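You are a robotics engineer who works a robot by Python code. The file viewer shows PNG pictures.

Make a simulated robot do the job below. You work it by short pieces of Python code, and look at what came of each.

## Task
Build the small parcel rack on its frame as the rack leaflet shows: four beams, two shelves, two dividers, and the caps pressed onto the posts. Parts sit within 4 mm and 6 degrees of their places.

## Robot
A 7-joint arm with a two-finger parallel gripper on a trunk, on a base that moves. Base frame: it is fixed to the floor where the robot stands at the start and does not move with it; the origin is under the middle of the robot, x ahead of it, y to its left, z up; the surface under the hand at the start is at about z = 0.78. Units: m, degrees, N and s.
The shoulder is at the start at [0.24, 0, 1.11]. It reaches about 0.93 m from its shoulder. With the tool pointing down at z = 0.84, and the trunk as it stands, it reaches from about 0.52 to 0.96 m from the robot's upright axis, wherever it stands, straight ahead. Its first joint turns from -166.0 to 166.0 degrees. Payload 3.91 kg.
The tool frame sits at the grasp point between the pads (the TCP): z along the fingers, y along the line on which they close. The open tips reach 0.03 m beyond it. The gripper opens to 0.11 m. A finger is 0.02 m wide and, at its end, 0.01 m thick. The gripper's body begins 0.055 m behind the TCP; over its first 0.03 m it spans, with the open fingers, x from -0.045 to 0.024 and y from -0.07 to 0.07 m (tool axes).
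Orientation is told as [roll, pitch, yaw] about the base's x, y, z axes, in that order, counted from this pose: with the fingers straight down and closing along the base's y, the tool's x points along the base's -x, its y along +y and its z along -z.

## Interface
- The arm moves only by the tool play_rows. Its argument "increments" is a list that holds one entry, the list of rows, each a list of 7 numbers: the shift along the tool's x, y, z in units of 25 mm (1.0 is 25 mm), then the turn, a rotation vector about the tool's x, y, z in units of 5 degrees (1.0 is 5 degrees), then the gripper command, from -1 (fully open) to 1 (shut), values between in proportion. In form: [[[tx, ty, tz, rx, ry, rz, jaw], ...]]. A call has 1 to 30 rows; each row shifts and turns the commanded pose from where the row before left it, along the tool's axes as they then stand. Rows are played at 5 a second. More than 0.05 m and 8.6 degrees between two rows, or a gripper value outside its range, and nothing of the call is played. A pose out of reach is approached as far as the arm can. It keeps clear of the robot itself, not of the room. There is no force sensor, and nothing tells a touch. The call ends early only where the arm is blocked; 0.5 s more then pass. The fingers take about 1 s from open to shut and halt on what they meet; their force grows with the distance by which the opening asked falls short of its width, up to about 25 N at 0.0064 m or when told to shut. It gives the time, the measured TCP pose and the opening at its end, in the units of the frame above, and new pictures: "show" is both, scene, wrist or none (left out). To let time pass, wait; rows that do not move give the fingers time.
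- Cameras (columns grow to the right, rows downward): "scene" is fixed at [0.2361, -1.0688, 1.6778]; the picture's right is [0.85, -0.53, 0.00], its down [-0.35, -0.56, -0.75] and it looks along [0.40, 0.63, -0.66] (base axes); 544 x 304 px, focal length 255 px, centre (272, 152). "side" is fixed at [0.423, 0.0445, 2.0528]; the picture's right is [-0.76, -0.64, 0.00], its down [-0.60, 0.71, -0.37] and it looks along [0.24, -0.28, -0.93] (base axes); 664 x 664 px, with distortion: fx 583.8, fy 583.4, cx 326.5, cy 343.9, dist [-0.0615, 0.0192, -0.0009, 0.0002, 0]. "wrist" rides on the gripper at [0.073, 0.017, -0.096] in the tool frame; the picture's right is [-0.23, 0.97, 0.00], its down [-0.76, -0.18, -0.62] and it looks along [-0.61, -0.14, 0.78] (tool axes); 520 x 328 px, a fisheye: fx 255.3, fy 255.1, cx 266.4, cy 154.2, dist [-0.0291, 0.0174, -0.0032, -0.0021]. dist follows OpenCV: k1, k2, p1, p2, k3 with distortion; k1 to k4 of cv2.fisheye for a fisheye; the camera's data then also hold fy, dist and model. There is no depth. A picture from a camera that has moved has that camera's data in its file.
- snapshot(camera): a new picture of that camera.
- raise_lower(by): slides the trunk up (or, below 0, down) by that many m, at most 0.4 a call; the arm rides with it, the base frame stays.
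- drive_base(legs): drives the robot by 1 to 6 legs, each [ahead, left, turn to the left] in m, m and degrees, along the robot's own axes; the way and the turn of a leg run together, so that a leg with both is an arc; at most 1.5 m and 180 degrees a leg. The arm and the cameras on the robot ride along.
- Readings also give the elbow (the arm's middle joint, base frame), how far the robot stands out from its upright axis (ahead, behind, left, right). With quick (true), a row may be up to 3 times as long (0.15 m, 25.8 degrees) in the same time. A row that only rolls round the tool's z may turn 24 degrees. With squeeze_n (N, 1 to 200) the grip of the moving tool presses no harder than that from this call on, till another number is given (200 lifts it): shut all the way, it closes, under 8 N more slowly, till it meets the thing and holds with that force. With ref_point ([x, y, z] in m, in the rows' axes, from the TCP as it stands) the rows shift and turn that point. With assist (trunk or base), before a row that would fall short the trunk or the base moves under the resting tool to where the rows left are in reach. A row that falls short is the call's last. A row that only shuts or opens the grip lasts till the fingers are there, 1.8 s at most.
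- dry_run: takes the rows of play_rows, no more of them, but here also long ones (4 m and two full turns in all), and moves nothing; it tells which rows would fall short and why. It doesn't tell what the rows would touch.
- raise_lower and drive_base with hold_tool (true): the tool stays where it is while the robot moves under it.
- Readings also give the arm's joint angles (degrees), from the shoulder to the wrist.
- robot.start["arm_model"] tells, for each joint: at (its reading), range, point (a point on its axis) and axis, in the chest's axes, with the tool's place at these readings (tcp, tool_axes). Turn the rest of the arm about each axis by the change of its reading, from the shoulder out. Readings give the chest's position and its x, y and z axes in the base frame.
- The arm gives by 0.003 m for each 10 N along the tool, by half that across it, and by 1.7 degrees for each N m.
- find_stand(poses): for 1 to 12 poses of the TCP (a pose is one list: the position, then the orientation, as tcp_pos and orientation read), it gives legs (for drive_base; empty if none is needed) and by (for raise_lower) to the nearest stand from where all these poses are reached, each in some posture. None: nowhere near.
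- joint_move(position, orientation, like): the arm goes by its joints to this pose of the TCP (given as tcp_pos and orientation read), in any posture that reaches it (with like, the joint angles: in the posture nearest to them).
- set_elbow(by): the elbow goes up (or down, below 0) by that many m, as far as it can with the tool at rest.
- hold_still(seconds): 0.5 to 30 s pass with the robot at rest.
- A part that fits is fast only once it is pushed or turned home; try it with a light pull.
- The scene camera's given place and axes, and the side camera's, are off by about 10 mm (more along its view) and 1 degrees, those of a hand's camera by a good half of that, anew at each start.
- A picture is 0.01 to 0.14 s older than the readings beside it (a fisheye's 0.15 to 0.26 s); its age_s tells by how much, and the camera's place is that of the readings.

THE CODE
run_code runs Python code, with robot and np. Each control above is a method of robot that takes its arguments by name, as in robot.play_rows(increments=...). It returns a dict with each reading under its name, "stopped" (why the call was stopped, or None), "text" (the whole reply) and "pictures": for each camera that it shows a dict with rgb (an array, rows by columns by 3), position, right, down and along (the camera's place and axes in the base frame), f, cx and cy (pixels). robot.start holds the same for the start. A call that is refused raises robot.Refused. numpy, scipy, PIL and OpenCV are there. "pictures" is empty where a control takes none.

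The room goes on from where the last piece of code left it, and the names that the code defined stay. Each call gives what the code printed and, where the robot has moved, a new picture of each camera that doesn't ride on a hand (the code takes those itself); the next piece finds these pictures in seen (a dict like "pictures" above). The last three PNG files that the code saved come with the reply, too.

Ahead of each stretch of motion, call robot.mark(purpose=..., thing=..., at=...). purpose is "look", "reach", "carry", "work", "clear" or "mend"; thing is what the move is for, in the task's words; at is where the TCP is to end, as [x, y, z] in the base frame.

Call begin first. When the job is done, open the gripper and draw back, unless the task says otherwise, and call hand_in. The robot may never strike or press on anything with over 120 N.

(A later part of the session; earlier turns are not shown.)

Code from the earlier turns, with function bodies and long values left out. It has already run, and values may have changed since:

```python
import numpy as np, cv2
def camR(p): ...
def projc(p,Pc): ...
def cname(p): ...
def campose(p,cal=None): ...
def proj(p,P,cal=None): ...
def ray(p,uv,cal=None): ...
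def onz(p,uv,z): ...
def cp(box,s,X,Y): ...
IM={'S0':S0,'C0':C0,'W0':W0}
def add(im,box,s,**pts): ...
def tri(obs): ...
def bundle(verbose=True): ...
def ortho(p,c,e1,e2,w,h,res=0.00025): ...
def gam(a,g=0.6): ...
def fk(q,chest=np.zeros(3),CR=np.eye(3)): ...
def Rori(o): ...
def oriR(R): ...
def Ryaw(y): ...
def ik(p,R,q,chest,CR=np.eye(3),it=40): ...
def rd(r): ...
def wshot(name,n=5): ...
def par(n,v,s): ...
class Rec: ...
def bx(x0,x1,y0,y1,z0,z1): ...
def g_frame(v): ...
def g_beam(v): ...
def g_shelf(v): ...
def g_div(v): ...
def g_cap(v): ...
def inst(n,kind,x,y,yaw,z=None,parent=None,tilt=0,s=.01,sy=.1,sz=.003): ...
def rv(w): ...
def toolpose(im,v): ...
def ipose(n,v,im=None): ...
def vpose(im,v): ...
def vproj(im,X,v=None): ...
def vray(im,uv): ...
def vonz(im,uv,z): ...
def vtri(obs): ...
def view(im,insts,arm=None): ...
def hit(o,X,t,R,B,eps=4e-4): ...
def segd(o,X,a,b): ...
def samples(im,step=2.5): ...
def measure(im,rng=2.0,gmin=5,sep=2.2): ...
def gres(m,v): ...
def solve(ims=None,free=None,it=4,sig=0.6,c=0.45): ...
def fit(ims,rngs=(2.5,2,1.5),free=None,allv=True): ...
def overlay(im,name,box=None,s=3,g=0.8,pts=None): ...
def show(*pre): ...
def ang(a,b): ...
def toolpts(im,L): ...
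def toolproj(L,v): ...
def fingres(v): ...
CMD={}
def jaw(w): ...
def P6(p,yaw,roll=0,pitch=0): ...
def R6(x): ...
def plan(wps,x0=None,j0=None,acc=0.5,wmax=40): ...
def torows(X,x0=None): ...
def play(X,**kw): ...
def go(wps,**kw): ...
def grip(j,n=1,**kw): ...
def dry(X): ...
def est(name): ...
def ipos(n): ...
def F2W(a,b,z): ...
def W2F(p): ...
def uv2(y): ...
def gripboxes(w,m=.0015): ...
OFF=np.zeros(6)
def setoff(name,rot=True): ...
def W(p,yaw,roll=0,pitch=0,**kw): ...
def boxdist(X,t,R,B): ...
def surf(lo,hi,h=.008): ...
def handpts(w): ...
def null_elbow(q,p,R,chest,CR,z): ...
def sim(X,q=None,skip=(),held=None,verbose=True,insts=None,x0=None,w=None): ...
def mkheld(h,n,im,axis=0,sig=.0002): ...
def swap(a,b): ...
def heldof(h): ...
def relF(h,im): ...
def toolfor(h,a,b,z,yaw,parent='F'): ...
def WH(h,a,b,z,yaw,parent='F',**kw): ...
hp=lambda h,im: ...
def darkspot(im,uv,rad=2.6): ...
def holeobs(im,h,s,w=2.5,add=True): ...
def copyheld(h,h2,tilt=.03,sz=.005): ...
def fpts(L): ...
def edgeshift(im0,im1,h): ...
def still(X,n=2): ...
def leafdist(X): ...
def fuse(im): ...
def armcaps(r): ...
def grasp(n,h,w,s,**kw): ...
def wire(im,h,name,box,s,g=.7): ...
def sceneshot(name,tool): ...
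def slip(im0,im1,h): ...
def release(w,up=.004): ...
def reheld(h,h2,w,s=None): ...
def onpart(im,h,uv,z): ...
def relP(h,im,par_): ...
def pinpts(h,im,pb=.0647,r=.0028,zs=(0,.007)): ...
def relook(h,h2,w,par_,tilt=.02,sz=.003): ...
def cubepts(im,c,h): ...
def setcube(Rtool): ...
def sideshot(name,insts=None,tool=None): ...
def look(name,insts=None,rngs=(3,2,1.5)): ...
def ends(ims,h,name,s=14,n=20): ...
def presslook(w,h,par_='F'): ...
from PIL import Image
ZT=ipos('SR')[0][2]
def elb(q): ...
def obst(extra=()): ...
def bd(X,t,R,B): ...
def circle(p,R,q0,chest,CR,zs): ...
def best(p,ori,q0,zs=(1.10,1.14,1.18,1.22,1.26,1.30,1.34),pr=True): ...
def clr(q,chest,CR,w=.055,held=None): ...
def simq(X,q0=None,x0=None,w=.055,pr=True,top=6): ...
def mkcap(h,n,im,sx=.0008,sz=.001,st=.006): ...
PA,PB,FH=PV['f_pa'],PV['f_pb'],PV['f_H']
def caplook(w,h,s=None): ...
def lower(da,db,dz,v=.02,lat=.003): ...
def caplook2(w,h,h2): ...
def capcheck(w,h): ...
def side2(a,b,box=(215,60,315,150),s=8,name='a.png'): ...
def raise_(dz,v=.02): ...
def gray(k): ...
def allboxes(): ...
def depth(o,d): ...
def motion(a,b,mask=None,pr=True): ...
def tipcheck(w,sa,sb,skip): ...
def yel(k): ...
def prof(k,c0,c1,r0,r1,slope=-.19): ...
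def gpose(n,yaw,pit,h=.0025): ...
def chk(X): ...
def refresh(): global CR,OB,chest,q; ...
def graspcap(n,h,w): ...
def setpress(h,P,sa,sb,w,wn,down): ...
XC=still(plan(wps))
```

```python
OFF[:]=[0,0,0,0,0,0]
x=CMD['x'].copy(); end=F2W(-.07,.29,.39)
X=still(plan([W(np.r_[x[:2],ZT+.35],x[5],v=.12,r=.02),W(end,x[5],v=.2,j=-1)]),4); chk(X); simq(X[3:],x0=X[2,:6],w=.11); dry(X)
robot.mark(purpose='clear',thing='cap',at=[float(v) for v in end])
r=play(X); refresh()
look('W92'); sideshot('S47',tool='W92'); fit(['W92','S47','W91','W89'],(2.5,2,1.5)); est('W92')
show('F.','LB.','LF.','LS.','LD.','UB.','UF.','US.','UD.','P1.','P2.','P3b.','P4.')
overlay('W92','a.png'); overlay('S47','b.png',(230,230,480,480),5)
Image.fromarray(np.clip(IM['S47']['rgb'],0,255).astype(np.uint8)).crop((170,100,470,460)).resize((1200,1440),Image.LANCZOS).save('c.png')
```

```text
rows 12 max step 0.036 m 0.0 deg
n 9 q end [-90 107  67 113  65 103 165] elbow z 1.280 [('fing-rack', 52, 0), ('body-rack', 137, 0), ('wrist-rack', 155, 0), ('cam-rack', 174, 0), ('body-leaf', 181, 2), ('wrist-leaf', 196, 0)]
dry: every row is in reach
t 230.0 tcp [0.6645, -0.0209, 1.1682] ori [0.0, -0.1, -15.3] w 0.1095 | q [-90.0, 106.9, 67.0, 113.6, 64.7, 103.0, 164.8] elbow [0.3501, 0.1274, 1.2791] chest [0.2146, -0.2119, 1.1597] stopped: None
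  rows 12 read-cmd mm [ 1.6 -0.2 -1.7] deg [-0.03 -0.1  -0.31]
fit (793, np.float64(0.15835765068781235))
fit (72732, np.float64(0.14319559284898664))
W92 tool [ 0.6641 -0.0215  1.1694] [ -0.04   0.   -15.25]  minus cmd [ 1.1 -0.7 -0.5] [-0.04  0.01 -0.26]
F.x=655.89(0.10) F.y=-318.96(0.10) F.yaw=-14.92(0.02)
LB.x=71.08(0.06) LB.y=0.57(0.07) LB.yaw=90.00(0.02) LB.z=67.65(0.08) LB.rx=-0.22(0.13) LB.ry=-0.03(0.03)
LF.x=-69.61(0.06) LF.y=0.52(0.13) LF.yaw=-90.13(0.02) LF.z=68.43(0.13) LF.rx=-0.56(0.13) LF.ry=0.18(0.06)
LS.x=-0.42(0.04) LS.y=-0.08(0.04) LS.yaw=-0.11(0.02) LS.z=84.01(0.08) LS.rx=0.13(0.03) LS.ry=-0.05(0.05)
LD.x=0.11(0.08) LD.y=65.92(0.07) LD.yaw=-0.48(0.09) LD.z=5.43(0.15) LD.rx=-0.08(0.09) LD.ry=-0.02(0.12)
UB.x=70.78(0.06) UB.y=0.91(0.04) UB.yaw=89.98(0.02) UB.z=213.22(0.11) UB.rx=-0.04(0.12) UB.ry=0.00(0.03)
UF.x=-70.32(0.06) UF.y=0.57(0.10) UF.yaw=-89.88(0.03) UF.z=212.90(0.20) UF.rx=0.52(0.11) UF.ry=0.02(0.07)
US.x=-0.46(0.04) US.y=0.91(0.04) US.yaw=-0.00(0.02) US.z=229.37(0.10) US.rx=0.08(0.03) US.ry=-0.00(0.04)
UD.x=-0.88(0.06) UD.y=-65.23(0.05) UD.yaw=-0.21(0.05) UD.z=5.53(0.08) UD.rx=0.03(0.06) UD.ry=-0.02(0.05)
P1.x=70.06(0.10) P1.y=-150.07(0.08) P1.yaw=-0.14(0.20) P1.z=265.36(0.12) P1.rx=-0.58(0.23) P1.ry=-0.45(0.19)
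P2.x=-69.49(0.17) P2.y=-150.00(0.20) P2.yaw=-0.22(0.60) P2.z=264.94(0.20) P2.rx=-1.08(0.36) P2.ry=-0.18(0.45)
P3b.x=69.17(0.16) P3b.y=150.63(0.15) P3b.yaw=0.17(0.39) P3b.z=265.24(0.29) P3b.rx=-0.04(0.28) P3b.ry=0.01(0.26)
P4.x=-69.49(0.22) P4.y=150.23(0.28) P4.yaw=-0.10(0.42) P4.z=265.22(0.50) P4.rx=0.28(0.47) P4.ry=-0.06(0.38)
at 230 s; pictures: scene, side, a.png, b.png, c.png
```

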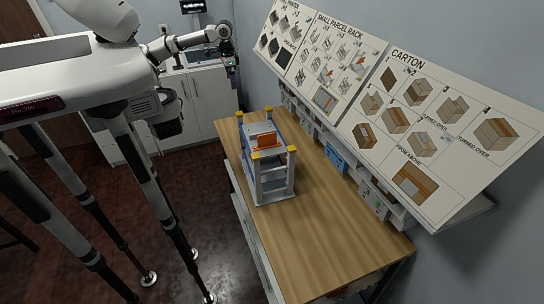

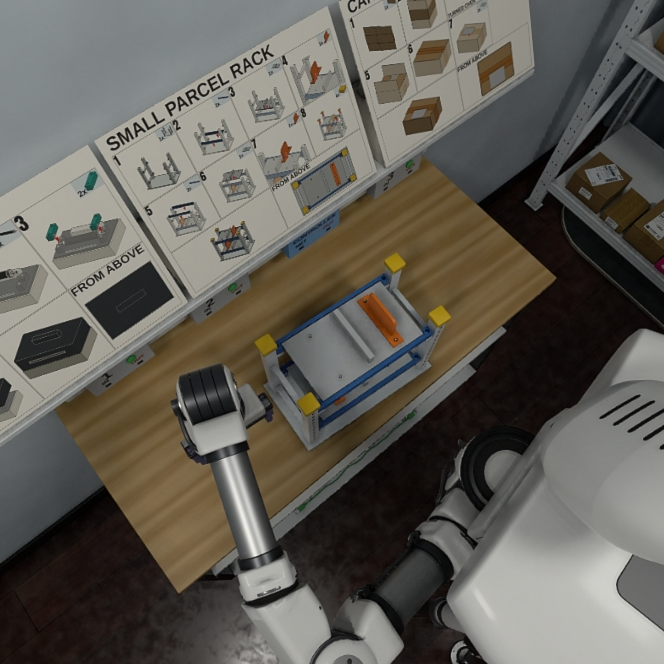

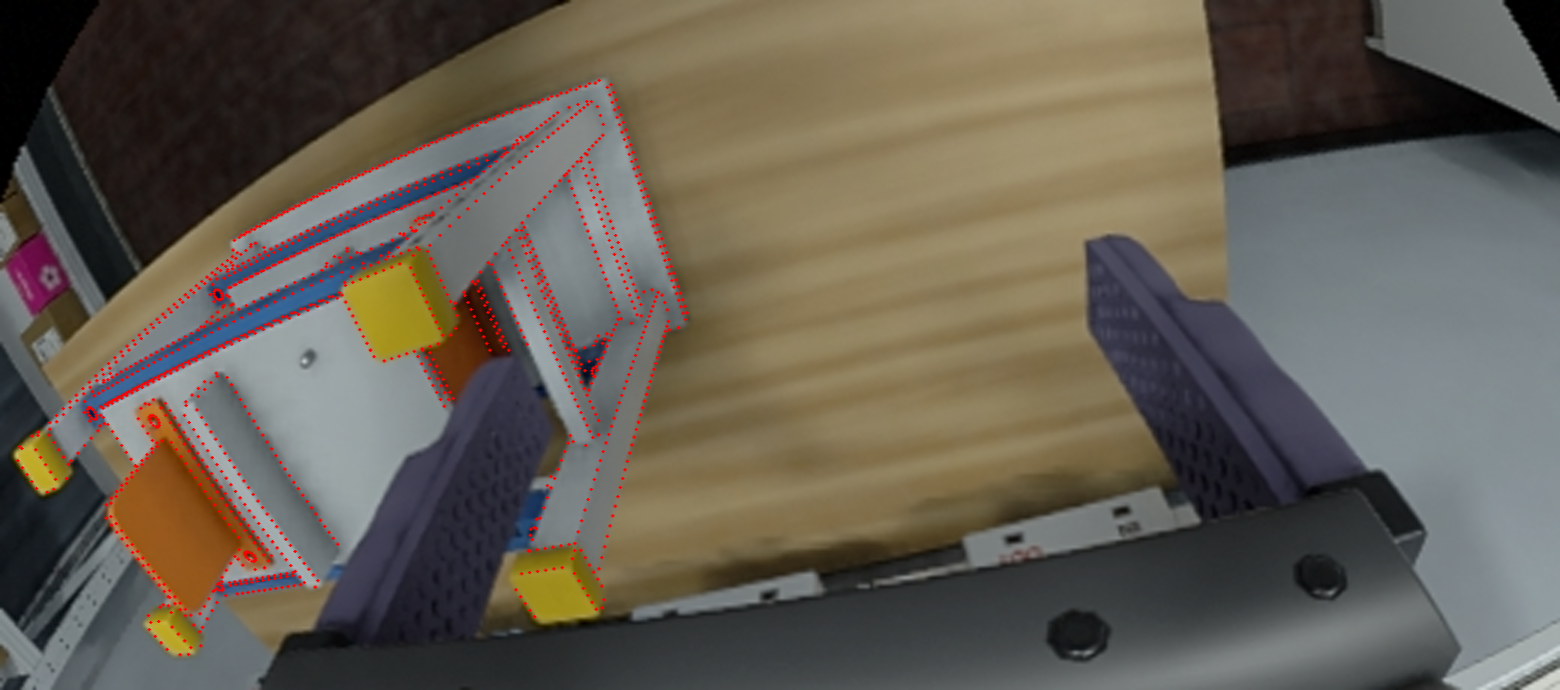

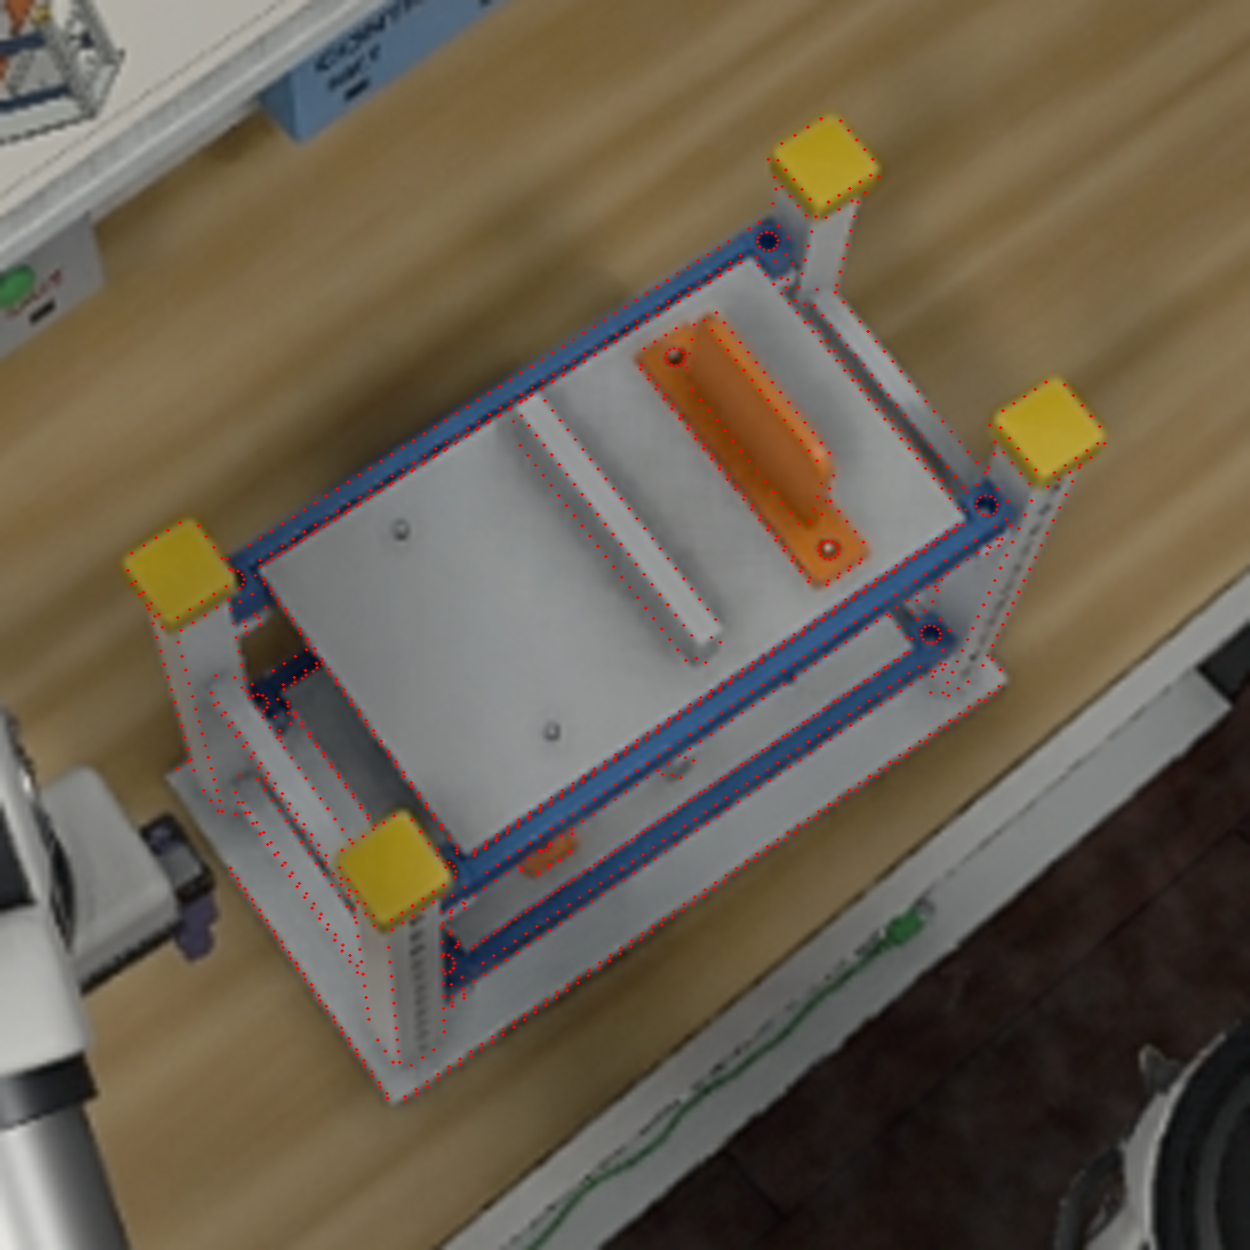

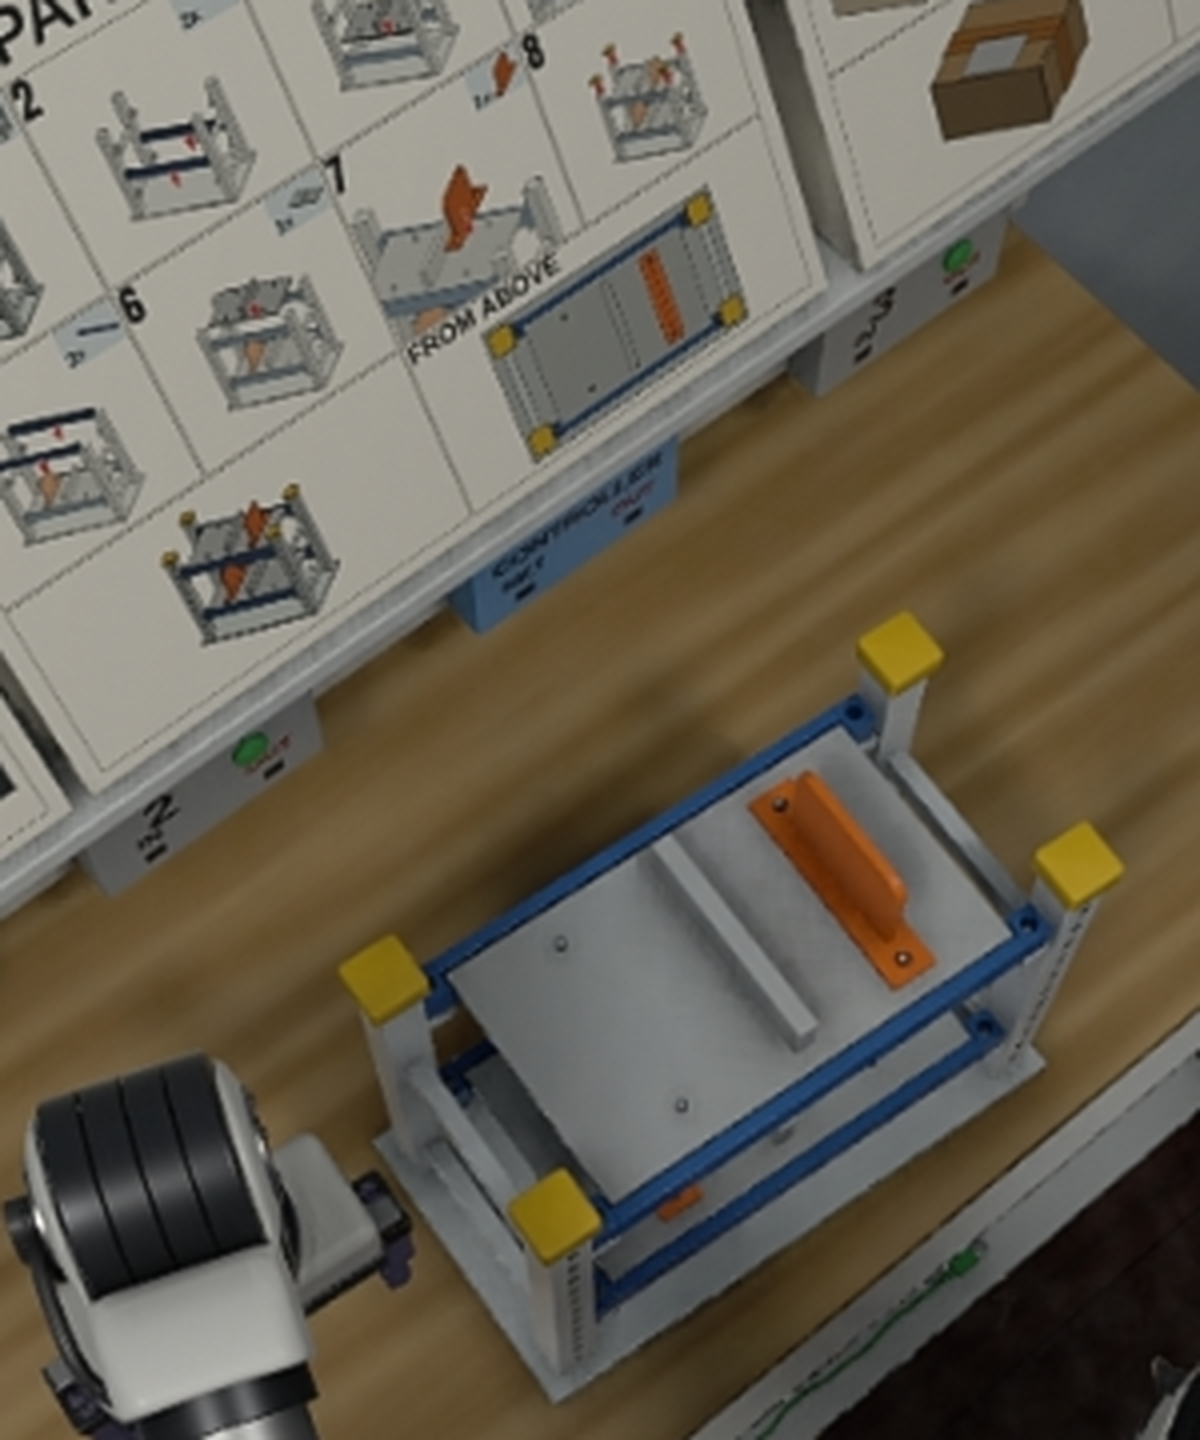

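Request:
hand_in()

```text
Handed in.
```

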